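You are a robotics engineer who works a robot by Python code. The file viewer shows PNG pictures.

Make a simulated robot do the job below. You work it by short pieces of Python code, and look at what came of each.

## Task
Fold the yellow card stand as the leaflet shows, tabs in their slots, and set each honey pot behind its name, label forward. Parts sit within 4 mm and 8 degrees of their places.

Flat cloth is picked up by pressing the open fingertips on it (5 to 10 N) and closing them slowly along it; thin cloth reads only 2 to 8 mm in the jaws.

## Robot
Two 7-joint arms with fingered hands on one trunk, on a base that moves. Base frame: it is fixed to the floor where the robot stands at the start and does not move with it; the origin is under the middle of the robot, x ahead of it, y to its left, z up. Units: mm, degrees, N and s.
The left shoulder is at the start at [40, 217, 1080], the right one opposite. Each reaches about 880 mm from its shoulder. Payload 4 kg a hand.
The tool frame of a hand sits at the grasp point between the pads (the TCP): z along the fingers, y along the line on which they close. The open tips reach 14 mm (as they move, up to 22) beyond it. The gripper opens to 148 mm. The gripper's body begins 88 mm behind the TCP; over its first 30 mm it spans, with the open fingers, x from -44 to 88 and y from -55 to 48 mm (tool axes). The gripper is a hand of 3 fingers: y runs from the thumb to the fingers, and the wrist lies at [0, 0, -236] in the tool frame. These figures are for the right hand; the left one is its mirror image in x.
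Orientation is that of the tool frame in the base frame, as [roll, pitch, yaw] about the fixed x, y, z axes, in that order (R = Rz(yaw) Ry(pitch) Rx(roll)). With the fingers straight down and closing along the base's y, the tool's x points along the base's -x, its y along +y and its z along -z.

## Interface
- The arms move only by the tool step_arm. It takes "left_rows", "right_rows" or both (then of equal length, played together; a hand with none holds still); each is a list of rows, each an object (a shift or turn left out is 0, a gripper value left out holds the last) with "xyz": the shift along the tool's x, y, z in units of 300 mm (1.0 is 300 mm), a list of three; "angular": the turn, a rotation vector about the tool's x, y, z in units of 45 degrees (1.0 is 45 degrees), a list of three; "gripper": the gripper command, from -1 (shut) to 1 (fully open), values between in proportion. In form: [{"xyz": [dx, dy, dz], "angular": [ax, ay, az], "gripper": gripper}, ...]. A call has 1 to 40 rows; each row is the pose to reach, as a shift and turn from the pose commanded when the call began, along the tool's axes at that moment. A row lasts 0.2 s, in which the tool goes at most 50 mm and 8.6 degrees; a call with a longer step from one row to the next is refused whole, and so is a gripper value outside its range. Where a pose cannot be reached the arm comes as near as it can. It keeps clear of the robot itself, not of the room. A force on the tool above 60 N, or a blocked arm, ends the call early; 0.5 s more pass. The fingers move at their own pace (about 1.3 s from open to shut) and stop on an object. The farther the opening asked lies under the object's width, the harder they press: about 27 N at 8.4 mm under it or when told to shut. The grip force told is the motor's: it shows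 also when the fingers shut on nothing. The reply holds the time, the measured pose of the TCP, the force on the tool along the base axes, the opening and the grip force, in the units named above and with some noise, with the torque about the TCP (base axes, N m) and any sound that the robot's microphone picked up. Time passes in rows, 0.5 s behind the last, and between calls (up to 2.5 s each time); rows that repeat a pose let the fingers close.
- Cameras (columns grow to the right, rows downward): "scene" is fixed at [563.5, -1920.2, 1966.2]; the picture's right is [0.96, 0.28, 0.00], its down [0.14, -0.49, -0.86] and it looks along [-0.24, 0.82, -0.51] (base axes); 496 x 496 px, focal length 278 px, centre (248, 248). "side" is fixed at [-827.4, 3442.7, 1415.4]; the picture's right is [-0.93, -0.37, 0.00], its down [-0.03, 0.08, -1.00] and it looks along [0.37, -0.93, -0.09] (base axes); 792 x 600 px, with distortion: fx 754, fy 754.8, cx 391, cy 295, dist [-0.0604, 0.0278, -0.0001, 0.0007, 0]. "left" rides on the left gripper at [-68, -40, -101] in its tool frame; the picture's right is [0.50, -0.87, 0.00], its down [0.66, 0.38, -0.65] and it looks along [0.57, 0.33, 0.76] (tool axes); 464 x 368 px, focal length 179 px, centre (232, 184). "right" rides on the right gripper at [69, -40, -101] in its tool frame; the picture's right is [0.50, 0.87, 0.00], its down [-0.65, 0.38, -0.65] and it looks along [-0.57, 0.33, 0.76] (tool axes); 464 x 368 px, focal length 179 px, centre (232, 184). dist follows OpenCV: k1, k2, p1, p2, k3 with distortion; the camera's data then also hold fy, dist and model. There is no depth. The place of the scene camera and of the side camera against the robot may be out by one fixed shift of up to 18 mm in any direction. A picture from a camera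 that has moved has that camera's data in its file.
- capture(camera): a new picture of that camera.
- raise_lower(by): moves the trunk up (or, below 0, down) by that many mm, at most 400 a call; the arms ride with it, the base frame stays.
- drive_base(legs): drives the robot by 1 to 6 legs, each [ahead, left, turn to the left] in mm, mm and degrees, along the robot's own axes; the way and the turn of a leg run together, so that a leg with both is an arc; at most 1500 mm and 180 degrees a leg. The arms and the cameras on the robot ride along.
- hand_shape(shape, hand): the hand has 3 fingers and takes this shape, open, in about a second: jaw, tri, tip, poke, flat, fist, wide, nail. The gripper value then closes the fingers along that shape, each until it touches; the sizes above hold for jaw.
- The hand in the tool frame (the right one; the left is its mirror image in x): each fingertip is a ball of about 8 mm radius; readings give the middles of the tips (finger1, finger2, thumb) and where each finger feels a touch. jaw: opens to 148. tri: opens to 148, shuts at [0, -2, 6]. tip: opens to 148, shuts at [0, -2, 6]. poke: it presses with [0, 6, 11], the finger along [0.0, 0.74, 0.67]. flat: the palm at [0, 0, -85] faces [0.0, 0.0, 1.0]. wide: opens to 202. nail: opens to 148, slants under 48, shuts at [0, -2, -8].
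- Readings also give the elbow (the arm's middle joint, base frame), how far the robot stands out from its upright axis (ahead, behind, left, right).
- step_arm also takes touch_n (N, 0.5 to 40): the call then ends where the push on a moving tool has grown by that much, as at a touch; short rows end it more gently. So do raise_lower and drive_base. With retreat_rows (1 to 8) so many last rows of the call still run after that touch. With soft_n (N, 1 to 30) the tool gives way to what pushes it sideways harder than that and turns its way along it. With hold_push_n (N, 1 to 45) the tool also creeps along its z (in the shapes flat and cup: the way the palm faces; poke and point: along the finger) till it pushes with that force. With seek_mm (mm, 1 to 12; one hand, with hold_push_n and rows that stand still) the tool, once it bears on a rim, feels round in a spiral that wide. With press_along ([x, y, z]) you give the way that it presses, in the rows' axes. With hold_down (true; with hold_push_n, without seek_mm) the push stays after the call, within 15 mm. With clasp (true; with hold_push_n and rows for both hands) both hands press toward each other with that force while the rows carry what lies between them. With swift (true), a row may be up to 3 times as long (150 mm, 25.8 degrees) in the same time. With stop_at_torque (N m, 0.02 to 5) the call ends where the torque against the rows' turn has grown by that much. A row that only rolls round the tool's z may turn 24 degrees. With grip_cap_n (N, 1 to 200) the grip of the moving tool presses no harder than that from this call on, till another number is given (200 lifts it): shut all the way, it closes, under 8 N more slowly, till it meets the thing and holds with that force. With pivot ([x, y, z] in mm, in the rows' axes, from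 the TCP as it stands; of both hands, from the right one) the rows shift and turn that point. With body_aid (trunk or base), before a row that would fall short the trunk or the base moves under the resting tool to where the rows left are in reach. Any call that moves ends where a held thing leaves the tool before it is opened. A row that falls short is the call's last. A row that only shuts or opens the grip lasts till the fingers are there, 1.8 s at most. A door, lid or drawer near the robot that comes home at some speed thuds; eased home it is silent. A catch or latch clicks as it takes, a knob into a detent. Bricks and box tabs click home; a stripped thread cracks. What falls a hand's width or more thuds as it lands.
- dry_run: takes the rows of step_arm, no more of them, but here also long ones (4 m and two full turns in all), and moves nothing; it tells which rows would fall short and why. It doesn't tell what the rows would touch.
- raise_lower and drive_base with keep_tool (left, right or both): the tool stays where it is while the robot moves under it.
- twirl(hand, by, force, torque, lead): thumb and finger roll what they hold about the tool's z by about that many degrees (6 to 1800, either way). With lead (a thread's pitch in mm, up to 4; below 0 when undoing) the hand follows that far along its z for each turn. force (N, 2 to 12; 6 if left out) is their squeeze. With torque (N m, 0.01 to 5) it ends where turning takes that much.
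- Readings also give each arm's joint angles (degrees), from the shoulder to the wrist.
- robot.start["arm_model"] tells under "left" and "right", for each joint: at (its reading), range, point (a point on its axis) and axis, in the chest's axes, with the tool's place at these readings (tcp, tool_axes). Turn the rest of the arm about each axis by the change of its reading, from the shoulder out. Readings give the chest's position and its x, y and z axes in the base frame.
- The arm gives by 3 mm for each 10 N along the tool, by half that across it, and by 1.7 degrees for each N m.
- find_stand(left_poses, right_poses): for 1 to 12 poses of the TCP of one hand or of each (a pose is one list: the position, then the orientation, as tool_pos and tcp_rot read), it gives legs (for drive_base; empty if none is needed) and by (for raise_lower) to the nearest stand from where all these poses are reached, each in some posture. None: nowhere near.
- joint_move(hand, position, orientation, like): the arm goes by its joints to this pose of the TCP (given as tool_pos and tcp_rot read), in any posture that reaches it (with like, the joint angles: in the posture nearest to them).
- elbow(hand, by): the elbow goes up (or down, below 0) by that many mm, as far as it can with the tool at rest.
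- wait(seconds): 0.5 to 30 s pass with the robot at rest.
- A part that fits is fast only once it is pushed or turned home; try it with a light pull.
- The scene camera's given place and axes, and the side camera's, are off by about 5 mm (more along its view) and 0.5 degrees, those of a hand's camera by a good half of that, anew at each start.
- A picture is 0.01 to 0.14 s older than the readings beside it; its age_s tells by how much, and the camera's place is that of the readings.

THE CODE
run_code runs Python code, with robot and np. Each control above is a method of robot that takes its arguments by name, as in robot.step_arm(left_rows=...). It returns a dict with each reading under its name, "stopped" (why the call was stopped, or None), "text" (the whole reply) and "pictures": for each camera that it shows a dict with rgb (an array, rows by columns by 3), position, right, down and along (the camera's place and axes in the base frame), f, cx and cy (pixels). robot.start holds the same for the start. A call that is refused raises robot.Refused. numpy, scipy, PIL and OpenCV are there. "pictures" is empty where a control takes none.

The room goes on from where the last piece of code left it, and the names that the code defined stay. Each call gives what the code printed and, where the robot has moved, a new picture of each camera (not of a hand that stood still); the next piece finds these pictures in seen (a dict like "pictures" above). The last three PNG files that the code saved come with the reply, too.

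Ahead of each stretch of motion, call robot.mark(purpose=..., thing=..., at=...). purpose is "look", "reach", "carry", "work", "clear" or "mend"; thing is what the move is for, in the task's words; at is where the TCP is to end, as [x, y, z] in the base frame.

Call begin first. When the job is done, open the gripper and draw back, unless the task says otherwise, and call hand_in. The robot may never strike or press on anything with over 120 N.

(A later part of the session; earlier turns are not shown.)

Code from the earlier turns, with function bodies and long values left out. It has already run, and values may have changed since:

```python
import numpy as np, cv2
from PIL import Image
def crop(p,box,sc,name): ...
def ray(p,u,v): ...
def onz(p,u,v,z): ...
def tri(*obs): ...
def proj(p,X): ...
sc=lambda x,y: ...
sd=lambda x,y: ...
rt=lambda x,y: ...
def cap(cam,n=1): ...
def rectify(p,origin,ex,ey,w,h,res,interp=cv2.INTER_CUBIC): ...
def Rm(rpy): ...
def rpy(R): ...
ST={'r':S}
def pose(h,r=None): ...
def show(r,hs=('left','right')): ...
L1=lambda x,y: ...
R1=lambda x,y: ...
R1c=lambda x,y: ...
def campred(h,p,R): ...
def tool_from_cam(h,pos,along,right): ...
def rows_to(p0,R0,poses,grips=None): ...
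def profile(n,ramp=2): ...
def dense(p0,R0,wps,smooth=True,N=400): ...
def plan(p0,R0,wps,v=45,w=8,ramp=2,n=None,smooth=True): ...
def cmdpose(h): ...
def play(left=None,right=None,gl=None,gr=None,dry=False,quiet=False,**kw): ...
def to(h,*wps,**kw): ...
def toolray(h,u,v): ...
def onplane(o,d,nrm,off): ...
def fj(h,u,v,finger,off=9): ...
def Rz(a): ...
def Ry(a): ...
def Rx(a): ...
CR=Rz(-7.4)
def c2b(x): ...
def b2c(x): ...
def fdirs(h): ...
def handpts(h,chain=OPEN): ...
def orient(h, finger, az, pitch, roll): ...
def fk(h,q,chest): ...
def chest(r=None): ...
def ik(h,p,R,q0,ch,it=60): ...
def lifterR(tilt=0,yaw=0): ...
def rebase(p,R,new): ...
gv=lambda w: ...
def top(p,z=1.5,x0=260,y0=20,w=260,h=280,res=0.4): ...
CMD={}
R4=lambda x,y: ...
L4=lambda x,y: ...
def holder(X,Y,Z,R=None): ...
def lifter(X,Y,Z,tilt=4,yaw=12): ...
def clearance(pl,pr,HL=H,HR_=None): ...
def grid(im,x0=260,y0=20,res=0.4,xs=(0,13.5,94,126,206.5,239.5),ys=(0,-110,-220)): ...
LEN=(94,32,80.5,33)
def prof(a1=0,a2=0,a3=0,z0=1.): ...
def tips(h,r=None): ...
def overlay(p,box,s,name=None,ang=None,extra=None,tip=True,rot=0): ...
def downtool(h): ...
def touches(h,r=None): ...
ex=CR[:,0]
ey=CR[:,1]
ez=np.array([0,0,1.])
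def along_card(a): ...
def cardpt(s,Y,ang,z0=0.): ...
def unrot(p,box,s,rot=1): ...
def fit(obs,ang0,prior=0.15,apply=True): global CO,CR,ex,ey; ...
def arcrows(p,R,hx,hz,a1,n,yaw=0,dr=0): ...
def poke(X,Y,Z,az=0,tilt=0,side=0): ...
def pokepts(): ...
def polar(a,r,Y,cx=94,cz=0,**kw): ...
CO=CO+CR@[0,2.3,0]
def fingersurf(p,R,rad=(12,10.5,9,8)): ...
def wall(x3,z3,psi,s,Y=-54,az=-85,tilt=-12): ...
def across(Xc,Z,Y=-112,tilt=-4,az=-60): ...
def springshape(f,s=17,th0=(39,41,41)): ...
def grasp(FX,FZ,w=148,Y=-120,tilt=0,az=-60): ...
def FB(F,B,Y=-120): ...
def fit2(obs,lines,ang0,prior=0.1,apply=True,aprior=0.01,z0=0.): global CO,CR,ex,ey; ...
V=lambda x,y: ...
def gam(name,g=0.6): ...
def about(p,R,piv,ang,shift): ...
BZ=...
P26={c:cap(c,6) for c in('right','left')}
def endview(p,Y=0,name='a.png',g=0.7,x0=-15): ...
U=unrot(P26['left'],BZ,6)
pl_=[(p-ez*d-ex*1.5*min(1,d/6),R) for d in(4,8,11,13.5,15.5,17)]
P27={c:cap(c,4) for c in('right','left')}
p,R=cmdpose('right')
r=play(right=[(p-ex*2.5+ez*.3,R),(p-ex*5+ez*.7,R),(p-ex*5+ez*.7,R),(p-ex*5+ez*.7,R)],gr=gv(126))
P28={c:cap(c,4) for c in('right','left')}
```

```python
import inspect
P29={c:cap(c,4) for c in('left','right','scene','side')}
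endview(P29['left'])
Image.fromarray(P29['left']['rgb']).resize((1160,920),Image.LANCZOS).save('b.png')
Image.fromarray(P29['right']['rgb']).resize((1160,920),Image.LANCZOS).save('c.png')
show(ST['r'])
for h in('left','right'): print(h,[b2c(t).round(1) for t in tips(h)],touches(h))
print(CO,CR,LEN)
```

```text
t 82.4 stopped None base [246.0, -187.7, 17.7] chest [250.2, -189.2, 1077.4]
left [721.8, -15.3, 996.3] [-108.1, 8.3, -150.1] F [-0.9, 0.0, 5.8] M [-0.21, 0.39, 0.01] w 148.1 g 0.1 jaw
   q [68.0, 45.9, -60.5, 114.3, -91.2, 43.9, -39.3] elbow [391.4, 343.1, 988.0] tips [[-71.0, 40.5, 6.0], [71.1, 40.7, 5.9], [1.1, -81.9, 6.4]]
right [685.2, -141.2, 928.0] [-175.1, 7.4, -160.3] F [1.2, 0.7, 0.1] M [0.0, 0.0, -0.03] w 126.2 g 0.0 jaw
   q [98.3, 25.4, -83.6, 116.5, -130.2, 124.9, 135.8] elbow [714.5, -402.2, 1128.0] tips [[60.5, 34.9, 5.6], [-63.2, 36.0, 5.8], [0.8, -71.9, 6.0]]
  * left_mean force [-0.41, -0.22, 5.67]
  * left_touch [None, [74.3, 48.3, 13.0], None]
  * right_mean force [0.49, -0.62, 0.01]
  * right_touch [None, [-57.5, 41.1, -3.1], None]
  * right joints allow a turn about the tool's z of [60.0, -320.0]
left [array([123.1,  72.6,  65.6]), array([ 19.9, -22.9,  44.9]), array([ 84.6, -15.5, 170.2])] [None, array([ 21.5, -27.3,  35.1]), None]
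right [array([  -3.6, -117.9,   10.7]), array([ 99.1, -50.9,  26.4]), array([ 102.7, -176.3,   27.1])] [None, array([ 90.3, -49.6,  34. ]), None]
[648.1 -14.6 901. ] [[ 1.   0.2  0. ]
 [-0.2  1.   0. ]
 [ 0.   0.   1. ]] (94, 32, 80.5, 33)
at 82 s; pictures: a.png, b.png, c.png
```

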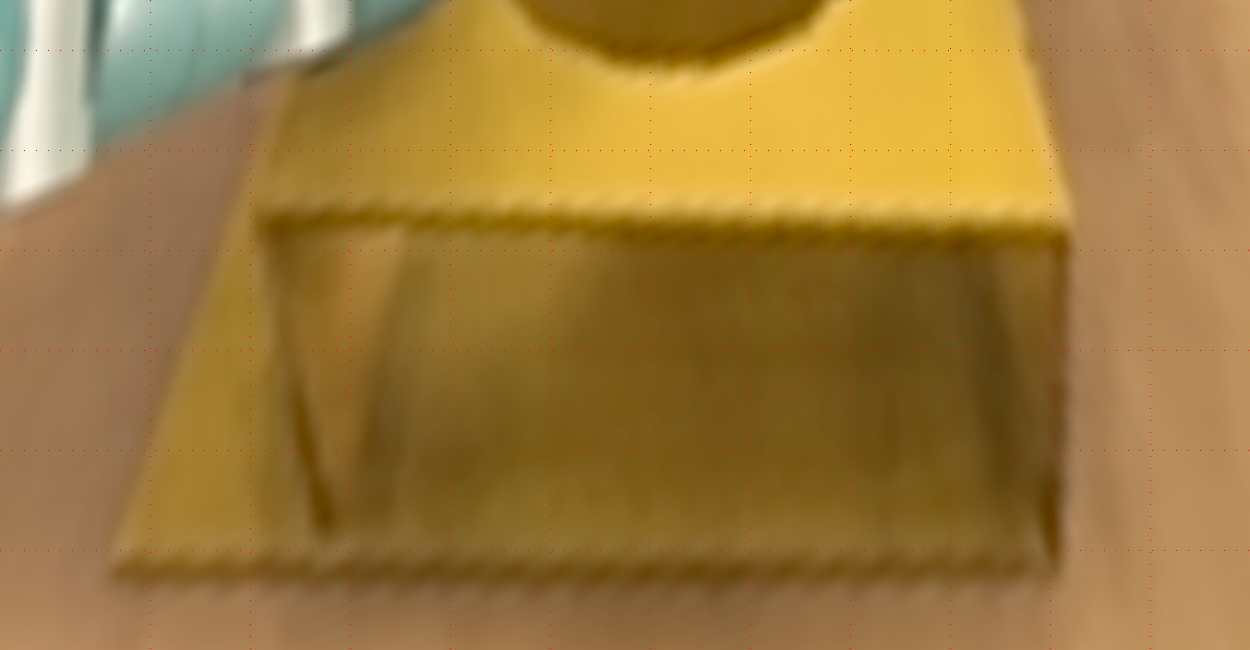

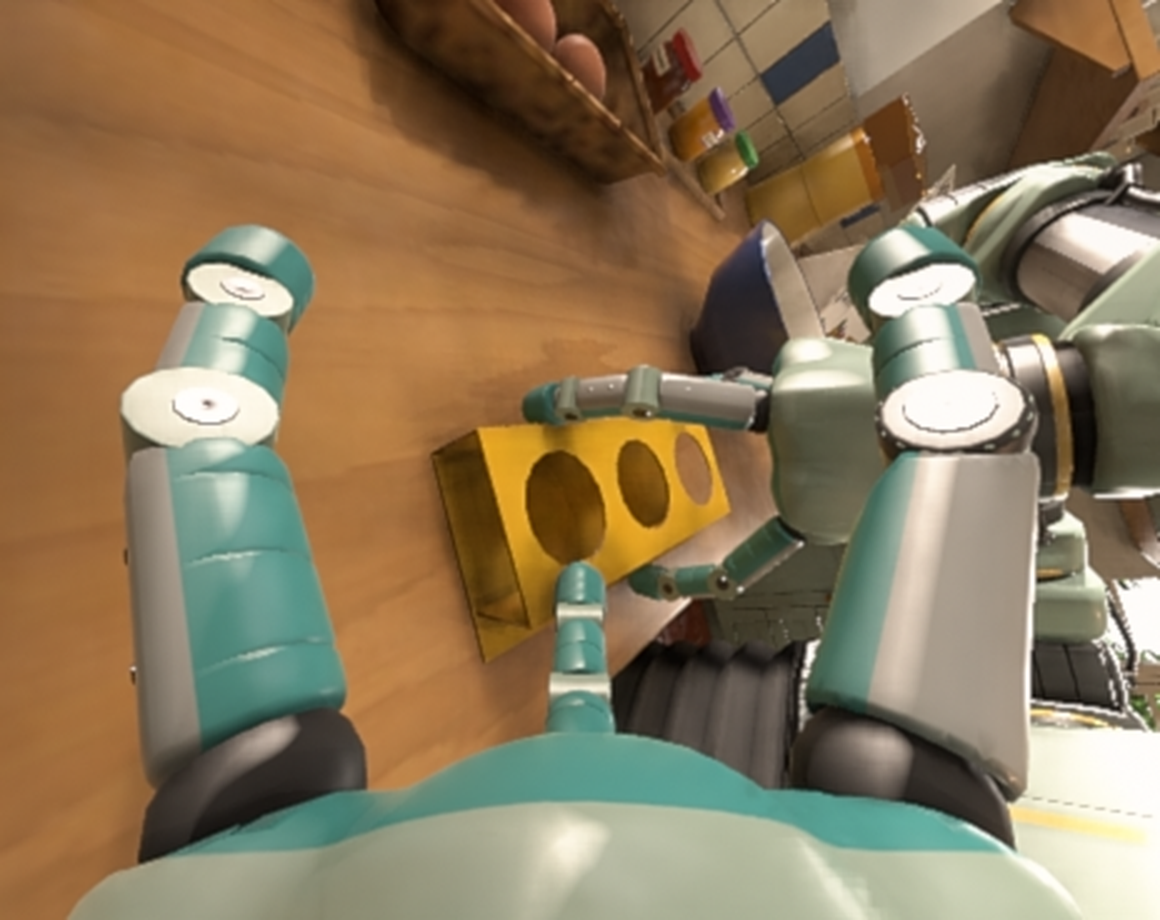

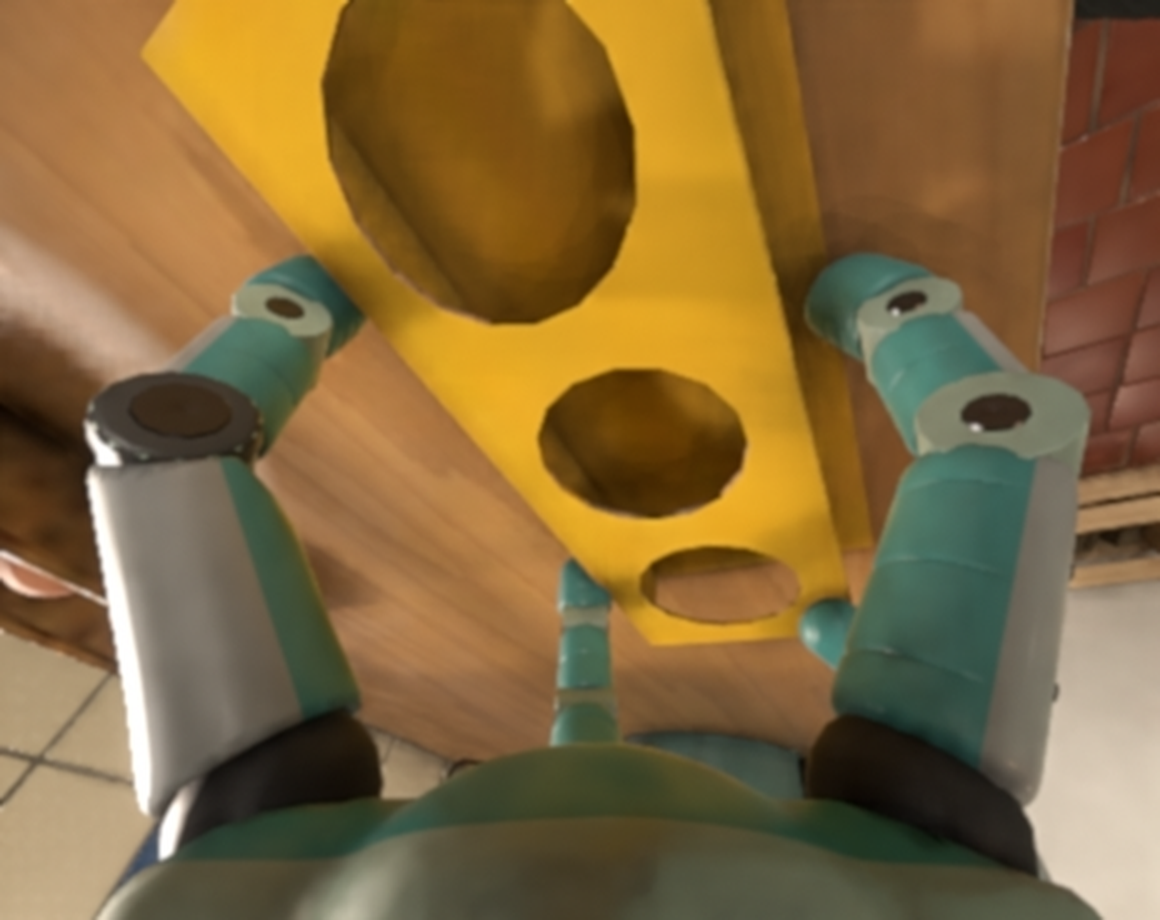

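```python
p,R=cmdpose('left')
robot.mark(purpose='work',thing='yellow card stand: tabs into their slots',at=(p+[0,0,1.8]).round().tolist())
r=play(left=[(p+[0,0,z],R) for z in(0.5,1.0,1.4,1.8,1.8,1.8)])
print(r['text'][-400:])
P30={c:cap(c,3) for c in('left','right')}
endview(P30['left'])
Image.fromarray(P30['right']['rgb']).resize((1160,920),Image.LANCZOS).save('c.png')
for h in('left','right'): print(h,[b2c(t).round(1) for t in tips(h)],touches(h))
```

```text
t 84.1 stopped None base [246.0, -187.7, 17.7] chest [250.3, -189.4, 1077.3]
left [720.0, -15.5, 997.2] [-108.1, 8.2, -150.0] F [-0.6, -0.5, 4.2] M [-0.26, 0.26, 0.13] w 148.1 g 0.2 jaw
   q [68.0, 46.1, -60.4, 114.6, -91.3, 43.8, -39.0] elbow [390.5, 337.6, 990.9] tips [[-71.0, 40.5, 6.0], [71.3, 40.1, 5.8], [1.1, -81.9, 6.4]]
  * left_mean force [0.26, -0.87, 5.42]
  * left_touch [None, [74.9, 48.7, 11.7], None]
  * right_mean force [0.91, 0.0, 0.21]
  * right_touch [None, [-56.5, 39.6, -2.3], None]
  * left joints allow a turn about the tool's z of [130.0, -210.0]
TEXT ['left_mean force: [0.26, -0.87, 5.42]', 'left_touch: [-, [74.9, 48.7, 11.7], -]', 'right_mean force: [0.91, 0.0, 0.21]', 'right_touch: [-, [-56.5, 39.6, -2.3], -]', "left joints allow a turn about the tool's z of: [130.0, -210.0]"]
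5.4, -83.6, 116.5, -130.2, 124.9, 135.8]
right_elbow: [714.5, -402.2, 1128.0]
left joints allow a turn about the tool's z of: [130.0, -210.0]
trunk travel left (down, up): [-249.0, 257.0]
robot x, y, heading: [246.0, -187.7, 17.7]
stands out: [592.0, 276.0, 538.0, 407.0]
chest position: [250.3, -189.4, 1077.3]
chest axes: [[0.952, 0.3062, -0.0041], [-0.3062, 0.952, -0.0004], [0.0038, 0.0016, 1.0]]
left [array([121.3,  72. ,  66.4]), array([ 18. , -23.9,  46.5]), array([ 83. , -16. , 171.1])] [None, array([ 18.5, -27.5,  36.1]), None]
right [array([  -3.6, -118.4,   10.6]), array([ 97.5, -52. ,  26.4]), array([ 102.7, -176.7,   27. ])] [None, array([ 90.4, -51.8,  33.1]), None]
at 84 s; pictures: scene, side, a.png, c.png
```

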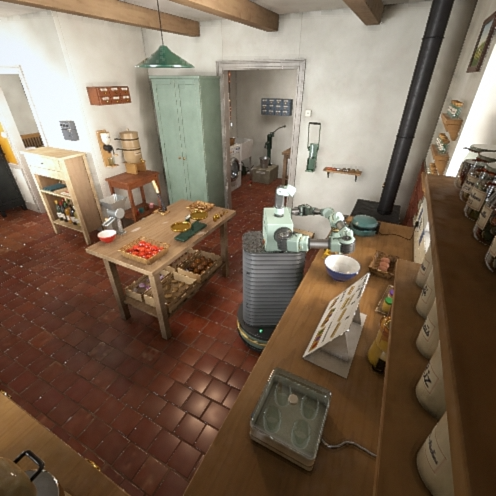

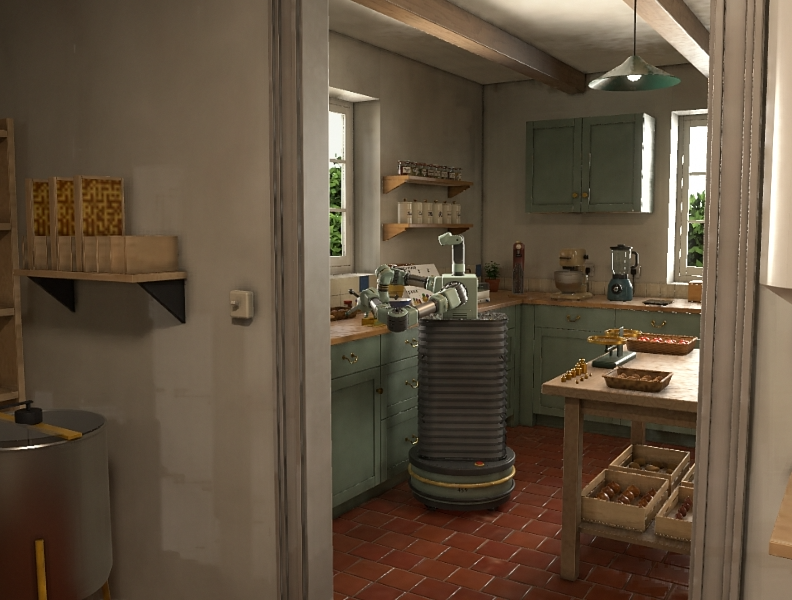

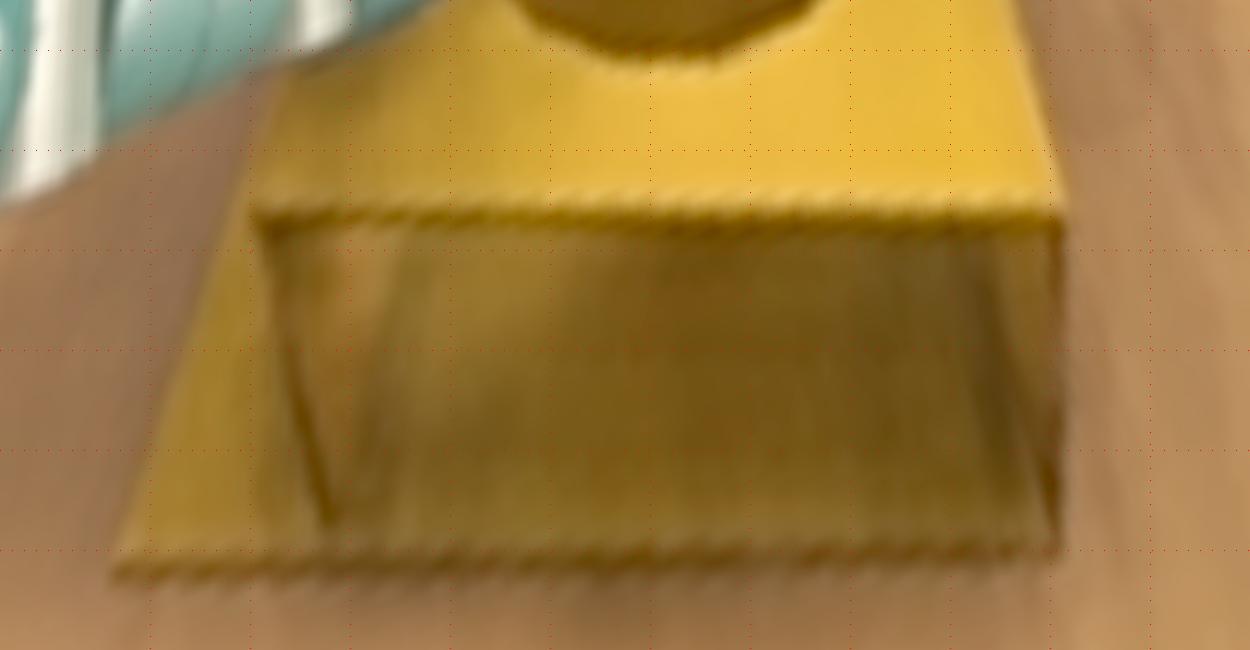

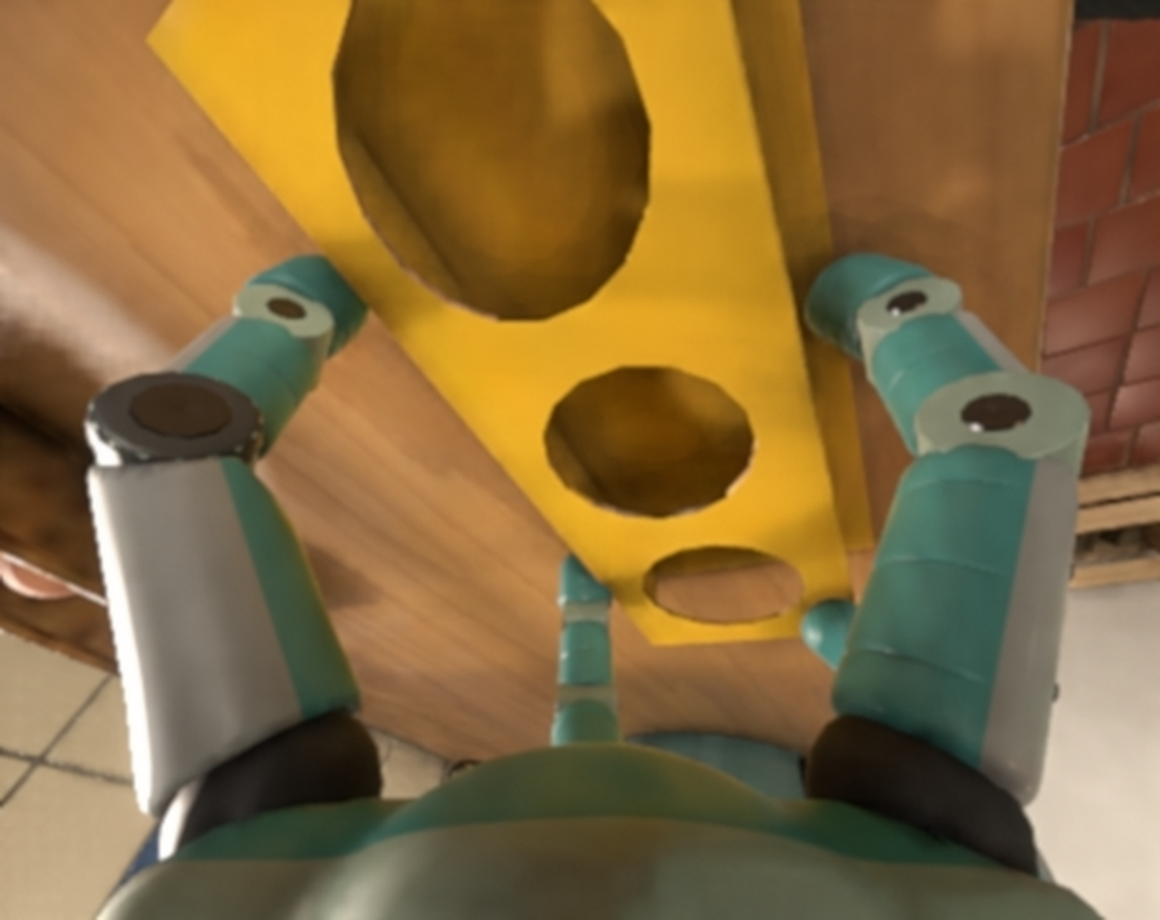

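```python
p,R=cmdpose('left'); print(p)
r=play(left=[(p+[0,0,z]+ex*0.4*z,R) for z in(0.6,1.2,1.8,2.5,2.5,2.5)])
P31={c:cap(c,3) for c in('left','right')}
endview(P31['left'])
Image.fromarray(P31['right']['rgb']).resize((1160,920),Image.LANCZOS).save('c.png')
for h in('left','right'): print(h,[b2c(t).round(1) for t in tips(h)],touches(h))
```

```text
[721.  -17.6 996.4]
t 85.8 stopped None base [246.0, -187.7, 17.7] chest [250.5, -189.3, 1077.3]
left [721.8, -16.1, 999.5] [-108.2, 8.6, -150.1] F [0.4, -0.7, 2.5] M [-0.11, 0.16, 0.01] w 148.1 g 0.1 jaw
   q [68.4, 45.9, -60.5, 114.5, -91.7, 44.0, -38.8] elbow [389.9, 337.7, 990.8] tips [[-71.0, 40.5, 6.0], [70.6, 42.5, 6.0], [0.1, -83.4, 6.1]]
  * left_mean force [0.27, -0.94, 2.57]
  * left_touch [None, [74.9, 50.1, 10.9], None]
  * right_mean force [0.06, -0.15, 0.07]
  * right_touch [None, [-57.3, 39.6, -3.3], None]
  * left joints allow a turn about the tool's z of [130.0, -210.0]
TEXT ['left_mean force: [0.27, -0.94, 2.57]', 'left_touch: [-, [74.9, 50.1, 10.9], -]', 'right_mean force: [0.06, -0.15, 0.07]', 'right_touch: [-, [-57.3, 39.6, -3.3], -]', "left joints allow a turn about the tool's z of: [130.0, -210.0]"]
left [array([123.4,  71.9,  69.2]), array([ 20.4, -22.6,  46.2]), array([ 85.3, -16.2, 174.9])] [None, array([ 19.8, -26.2,  36.9]), None]
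right [array([  -3.6, -118.1,   10.5]), array([ 98.1, -52.3,  26.3]), array([ 102.7, -176.5,   26.9])] [None, array([ 91. , -51.2,  34.1]), None]
at 86 s; pictures: scene, side, a.png, c.png
```

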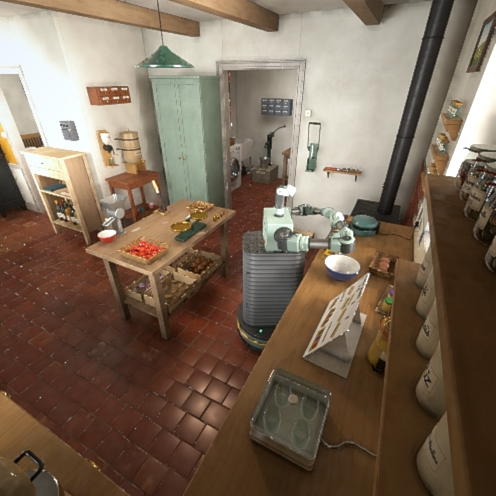

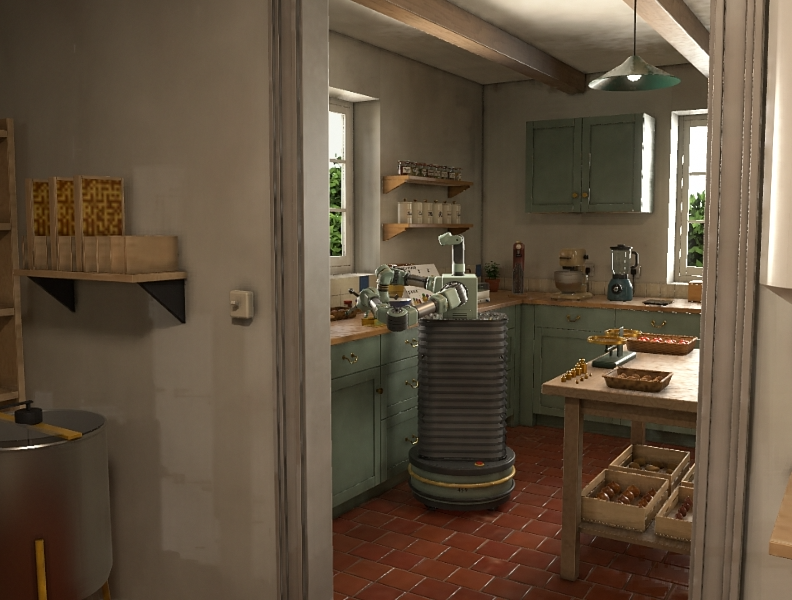

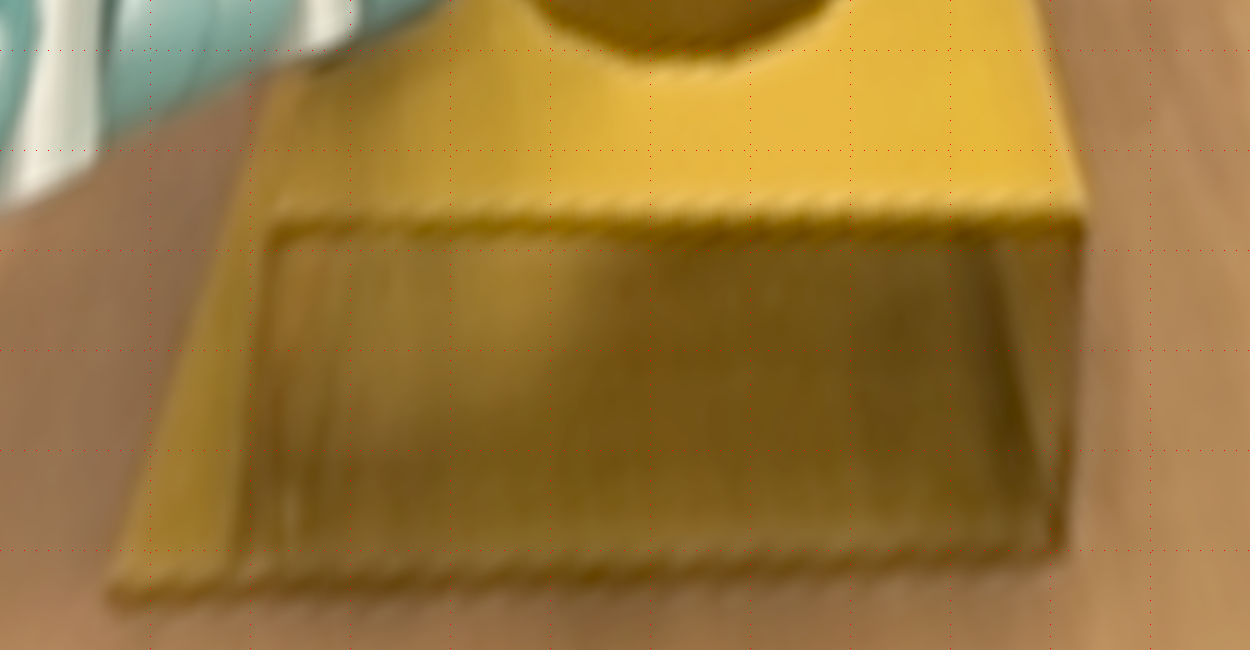

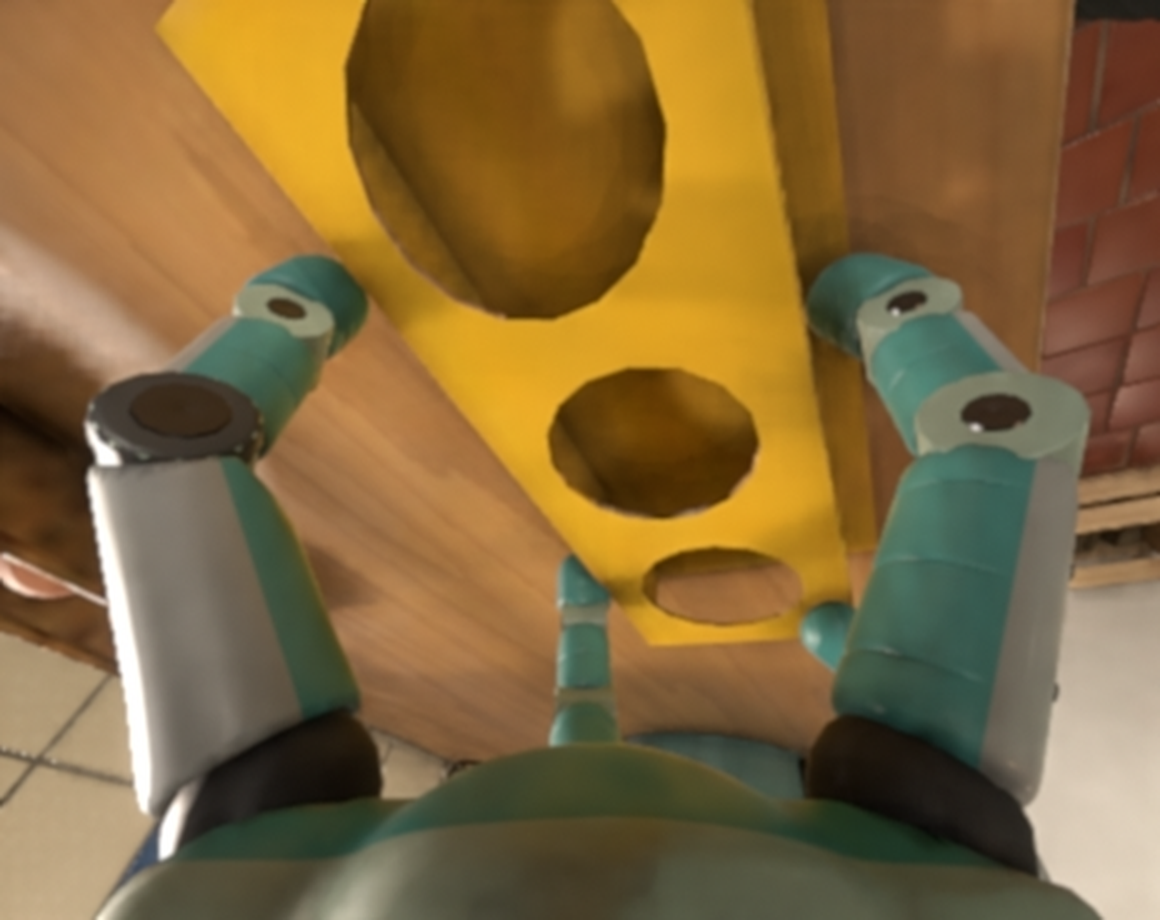

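```python
p,R=cmdpose('left'); print(p)
robot.mark(purpose='work',thing='yellow card stand: press tabs home',at=(p-[0,0,6]).round().tolist())
r=play(left=[(p-[0,0,z]-ex*0.15*z,R) for z in(1.5,3,4.5,6,7.5,8,8,8)])
print([l for l in r['text'].split('\n') if 'sound' in l or 'click' in l or 'hear' in l])
P32={c:cap(c,3) for c in('left','right')}
endview(P32['left'])
Image.fromarray(P32['right']['rgb']).resize((1160,920),Image.LANCZOS).save('c.png')
for h in('left','right'): print(h,[b2c(t).round(1) for t in tips(h)],touches(h))
```

```text
[722.  -17.8 998.9]
t 88.2 stopped None base [246.0, -187.7, 17.7] chest [249.7, -189.6, 1077.9]
left [720.1, -14.3, 993.5] [-108.1, 8.2, -150.3] F [-0.1, 2.4, 7.9] M [-0.13, 0.44, -0.11] w 148.1 g 0.0 jaw
   q [67.7, 46.2, -60.4, 114.3, -90.9, 44.1, -40.1] elbow [386.0, 340.6, 991.7] tips [[-71.0, 40.5, 6.0], [70.1, 38.6, 6.4], [-0.2, -82.5, 6.7]]
  * left_mean force [-0.25, 2.3, 6.75]
  * left_touch [None, [73.6, 46.0, 13.3], None]
  * right_mean force [-0.02, -0.16, 0.02]
  * left joints allow a turn about the tool's z of [130.0, -210.0]
  * heard click, click, click
TEXT ['left_mean force: [-0.25, 2.3, 6.75]', 'left_touch: [-, [73.6, 46.0, 13.3], -]', 'right_mean force: [-0.02, -0.16, 0.02]', "left joints allow a turn about the tool's z of: [130.0, -210.0]", 'heard: click, click, click']
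['heard: click, click, click']
left [array([121.4,  73. ,  62.7]), array([ 19.1, -22.5,  44.2]), array([ 83.9, -14.4, 168.1])] [None, array([ 20.4, -27.1,  34.6]), None]
right [array([  -3.9, -117.9,   10.6]), array([ 97.8, -52.1,  26.4]), array([ 102.4, -176.3,   27. ])] [None, None, None]
at 88 s; pictures: scene, left, side, a.png, c.png
```

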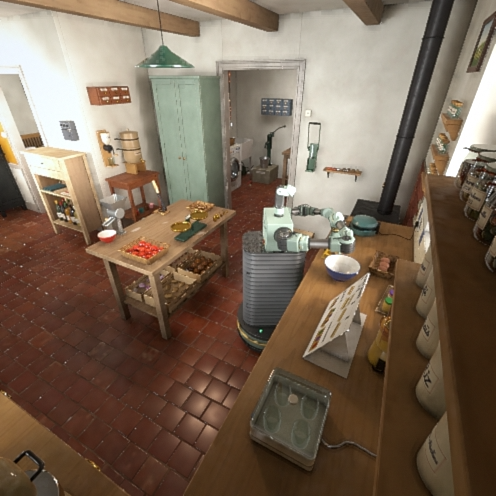

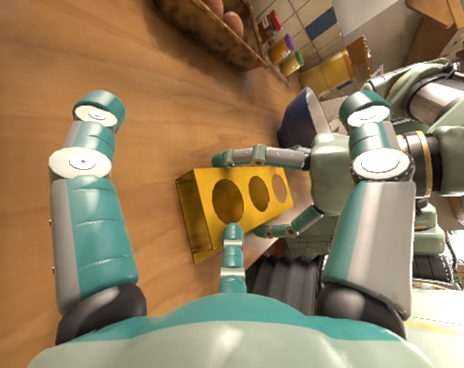

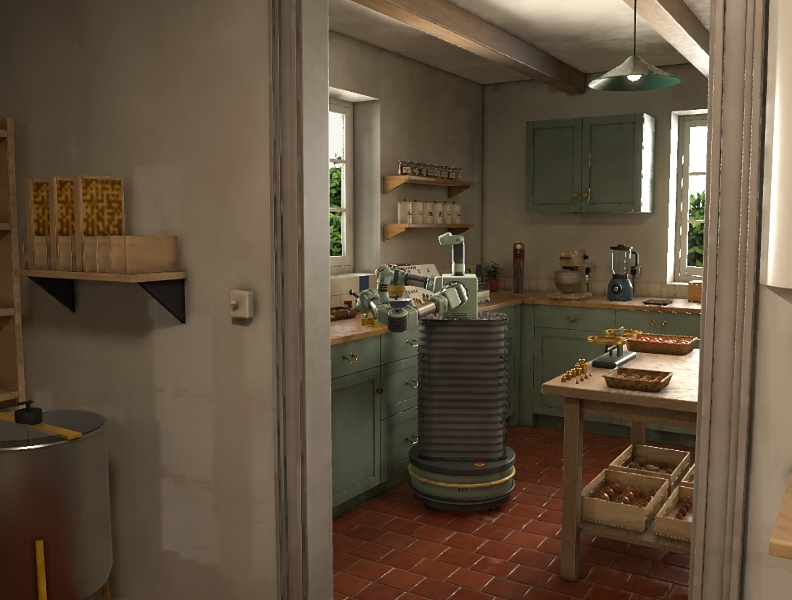

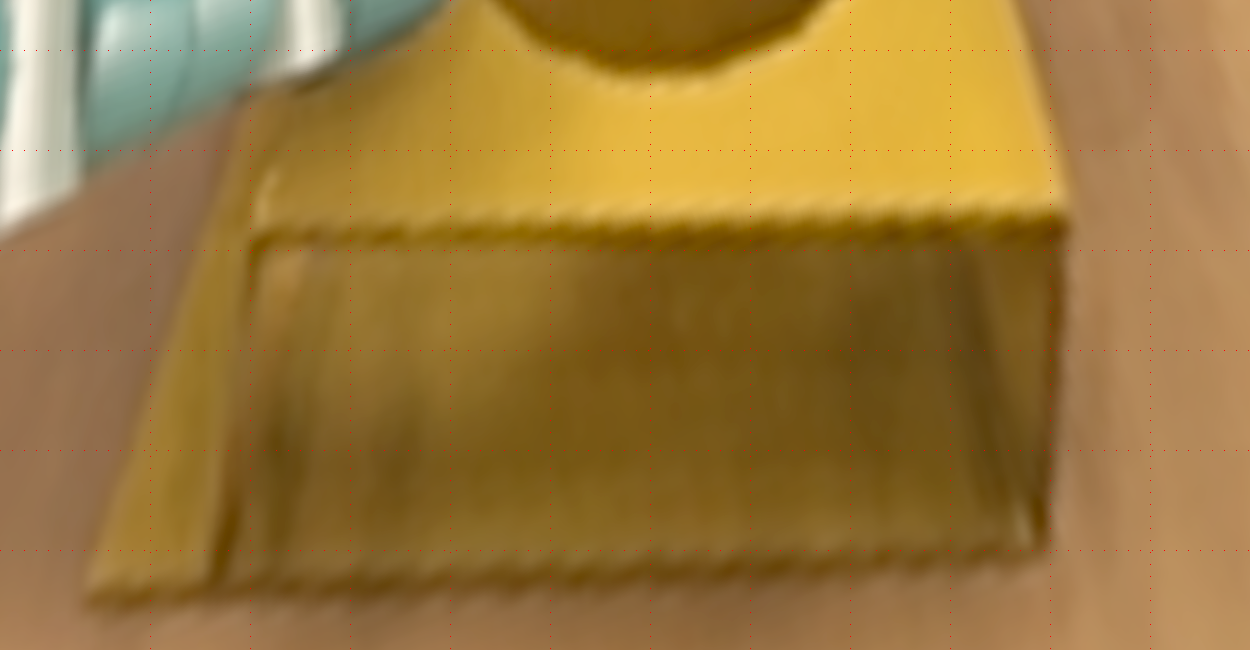

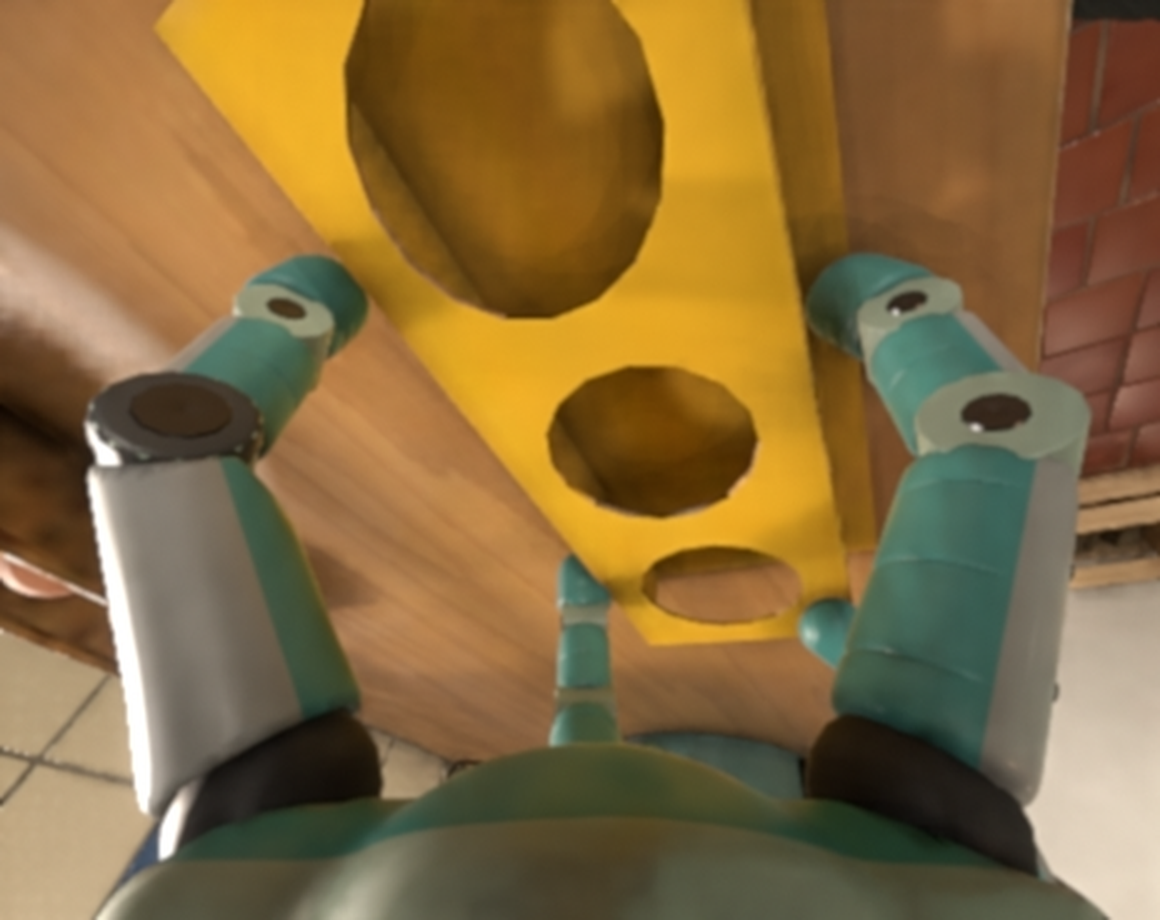

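```python
p,R=cmdpose('left'); print(p)
robot.mark(purpose='clear',thing='yellow card stand',at=(p+[0,0,22]).round().tolist())
r=play(left=[(p+[0,0,z],R) for z in(3,7,12,18,22)])
P33={c:cap(c,4) for c in('left','right')}
endview(P33['left'])
Image.fromarray(P33['left']['rgb']).resize((1160,920),Image.LANCZOS).save('b.png')
Image.fromarray(P33['right']['rgb']).resize((1160,920),Image.LANCZOS).save('c.png')
for h in('left','right'): print(h,[b2c(t).round(1) for t in tips(h)],touches(h))
```

```text
[720.8 -17.5 990.9]
t 89.8 stopped None base [246.0, -187.7, 17.7] chest [249.7, -189.3, 1077.5]
left [720.6, -13.9, 1012.4] [-108.1, 8.9, -150.1] F [-0.5, -0.9, 0.2] M [-0.04, 0.01, 0.0] w 148.1 g 0.1 jaw
   q [69.9, 46.1, -59.9, 114.7, -91.3, 45.3, -38.3] elbow [387.9, 341.6, 998.3] tips [[-71.0, 40.5, 6.0], [72.1, 41.8, 5.7], [-0.2, -82.5, 6.7]]
  * left joints allow a turn about the tool's z of [130.0, -210.0]
TEXT ["left joints allow a turn about the tool's z of: [130.0, -210.0]"]
left [array([121.9,  73.9,  82.5]), array([ 17.8, -21.6,  59.2]), array([ 83.7, -14.5, 186.8])] [None, None, None]
right [array([  -3.7, -118.1,   10.6]), array([ 97.9, -52.1,  26.4]), array([ 102.7, -176.2,   27. ])] [None, None, None]
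at 90 s; pictures: scene, left, side, a.png, b.png, c.png
```

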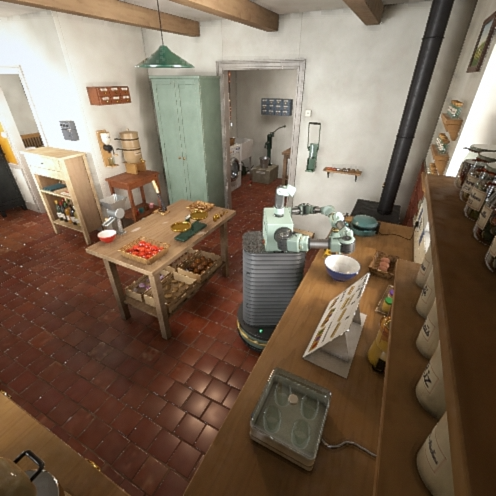

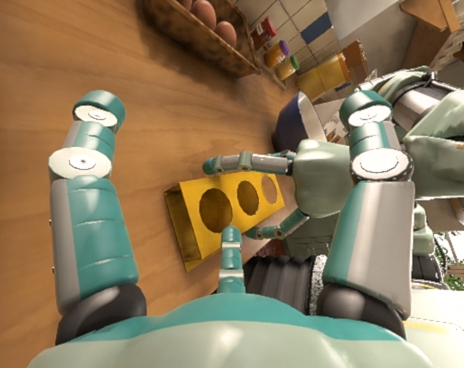

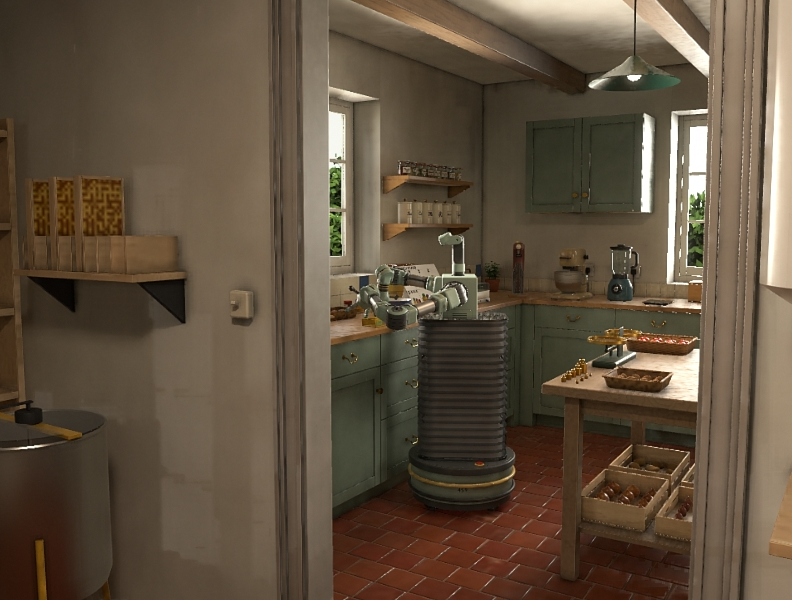

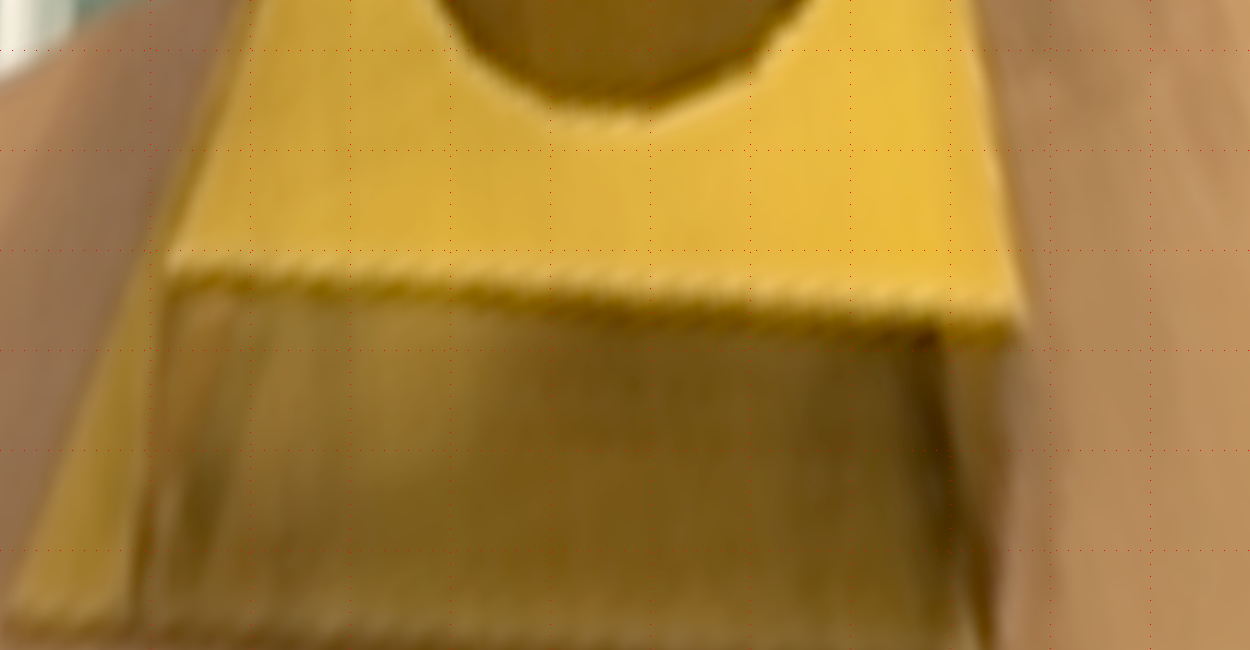

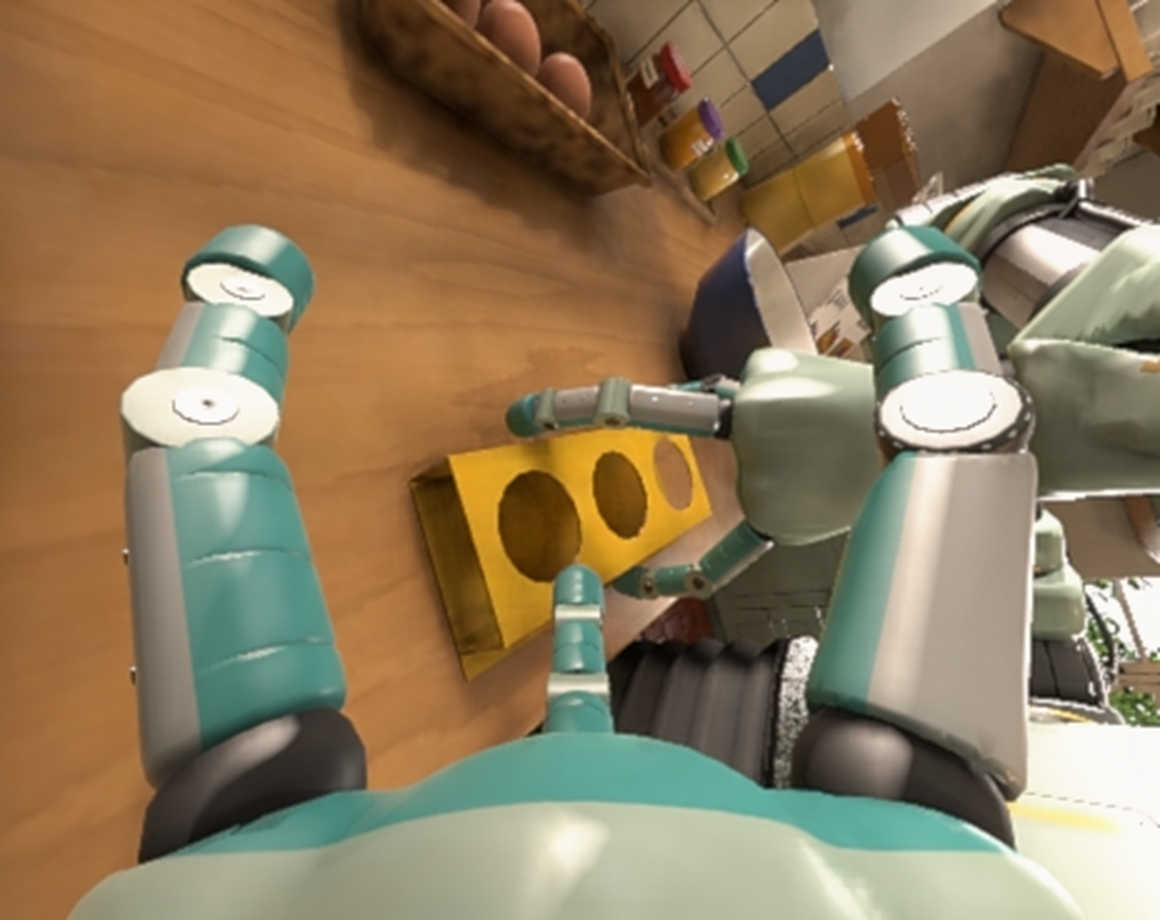

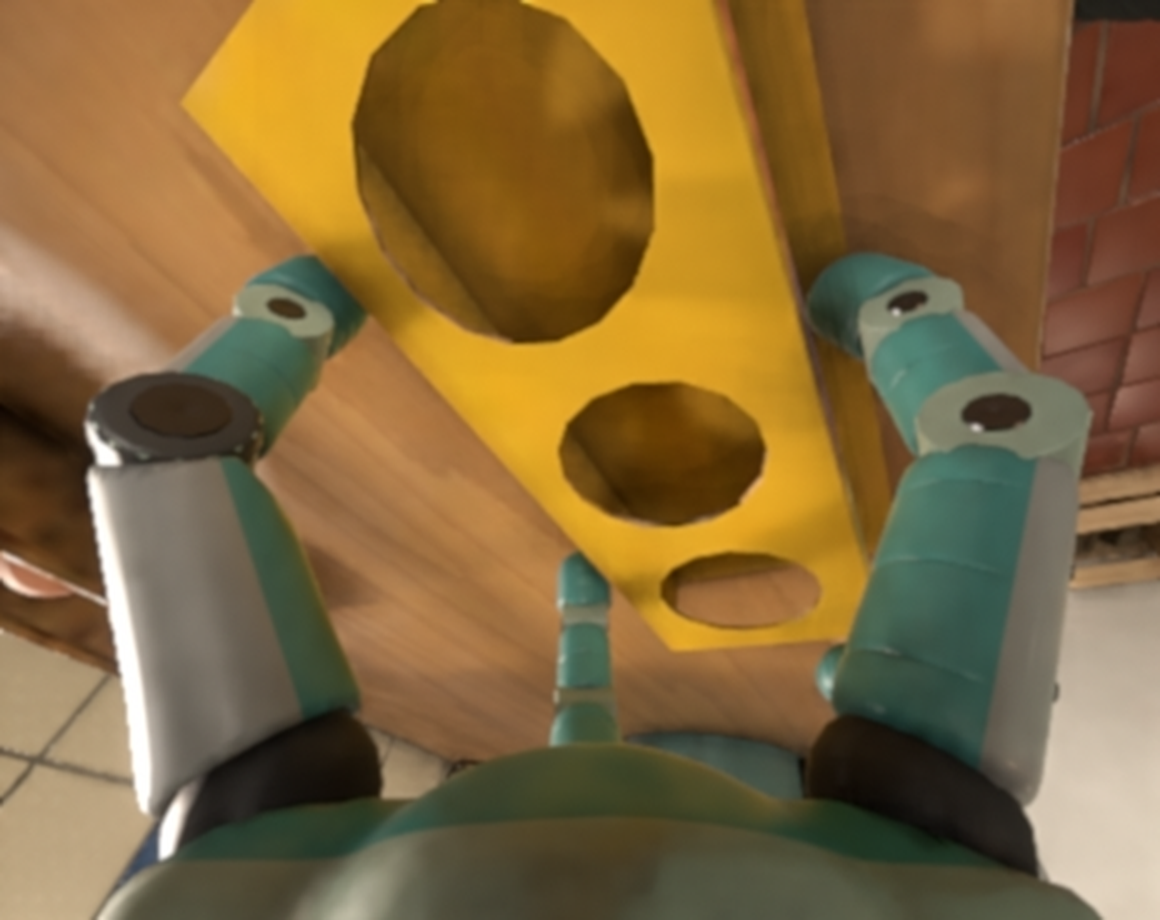

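```python
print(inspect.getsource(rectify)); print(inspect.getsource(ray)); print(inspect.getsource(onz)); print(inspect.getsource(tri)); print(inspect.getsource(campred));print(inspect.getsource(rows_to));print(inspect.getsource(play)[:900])
def topview(p,Z,X0=125,Y0=20,w=270,h=150,res=0.25):
    return rectify(p,c2b([X0,Y0,Z]),-ey,-ex,w,h,res)
ims=[topview(P33[c],33.5) for c in('left','right')]
Image.fromarray(np.vstack(ims)).save('a.png')
```

```text
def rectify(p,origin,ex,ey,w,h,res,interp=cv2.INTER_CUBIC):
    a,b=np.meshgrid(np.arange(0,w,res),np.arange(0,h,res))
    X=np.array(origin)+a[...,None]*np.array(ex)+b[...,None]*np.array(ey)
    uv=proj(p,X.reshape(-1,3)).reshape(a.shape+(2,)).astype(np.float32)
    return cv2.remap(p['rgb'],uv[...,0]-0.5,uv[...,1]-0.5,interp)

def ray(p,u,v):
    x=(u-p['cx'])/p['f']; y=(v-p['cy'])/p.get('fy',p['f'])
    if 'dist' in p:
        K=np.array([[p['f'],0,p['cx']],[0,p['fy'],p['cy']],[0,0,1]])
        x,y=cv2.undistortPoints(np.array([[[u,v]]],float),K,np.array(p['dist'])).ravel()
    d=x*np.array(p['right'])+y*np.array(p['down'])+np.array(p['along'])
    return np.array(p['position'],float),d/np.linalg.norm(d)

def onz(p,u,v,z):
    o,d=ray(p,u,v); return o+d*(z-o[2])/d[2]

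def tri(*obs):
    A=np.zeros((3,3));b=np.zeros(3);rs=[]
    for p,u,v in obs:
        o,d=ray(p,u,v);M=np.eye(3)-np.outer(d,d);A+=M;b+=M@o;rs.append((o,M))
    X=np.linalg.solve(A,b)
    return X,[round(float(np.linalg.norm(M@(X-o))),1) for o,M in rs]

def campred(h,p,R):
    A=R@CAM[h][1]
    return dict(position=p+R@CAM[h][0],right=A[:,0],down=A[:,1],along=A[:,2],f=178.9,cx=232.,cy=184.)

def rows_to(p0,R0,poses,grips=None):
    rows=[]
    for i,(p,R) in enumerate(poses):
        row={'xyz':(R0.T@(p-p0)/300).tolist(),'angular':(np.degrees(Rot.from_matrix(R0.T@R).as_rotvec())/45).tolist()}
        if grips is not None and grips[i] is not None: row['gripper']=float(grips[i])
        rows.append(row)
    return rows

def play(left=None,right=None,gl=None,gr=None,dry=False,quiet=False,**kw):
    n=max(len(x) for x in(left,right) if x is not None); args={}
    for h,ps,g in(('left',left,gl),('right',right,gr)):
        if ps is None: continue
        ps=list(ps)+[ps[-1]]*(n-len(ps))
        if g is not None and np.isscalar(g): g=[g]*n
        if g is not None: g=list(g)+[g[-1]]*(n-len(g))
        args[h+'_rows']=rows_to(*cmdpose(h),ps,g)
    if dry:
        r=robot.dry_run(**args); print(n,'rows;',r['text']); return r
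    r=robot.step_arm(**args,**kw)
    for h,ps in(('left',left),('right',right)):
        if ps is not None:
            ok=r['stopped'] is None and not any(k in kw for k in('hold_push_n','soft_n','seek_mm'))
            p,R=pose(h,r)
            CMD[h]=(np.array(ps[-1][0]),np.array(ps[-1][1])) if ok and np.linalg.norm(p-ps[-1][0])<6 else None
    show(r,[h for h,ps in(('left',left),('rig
at 90 s; pictures: a.png
```

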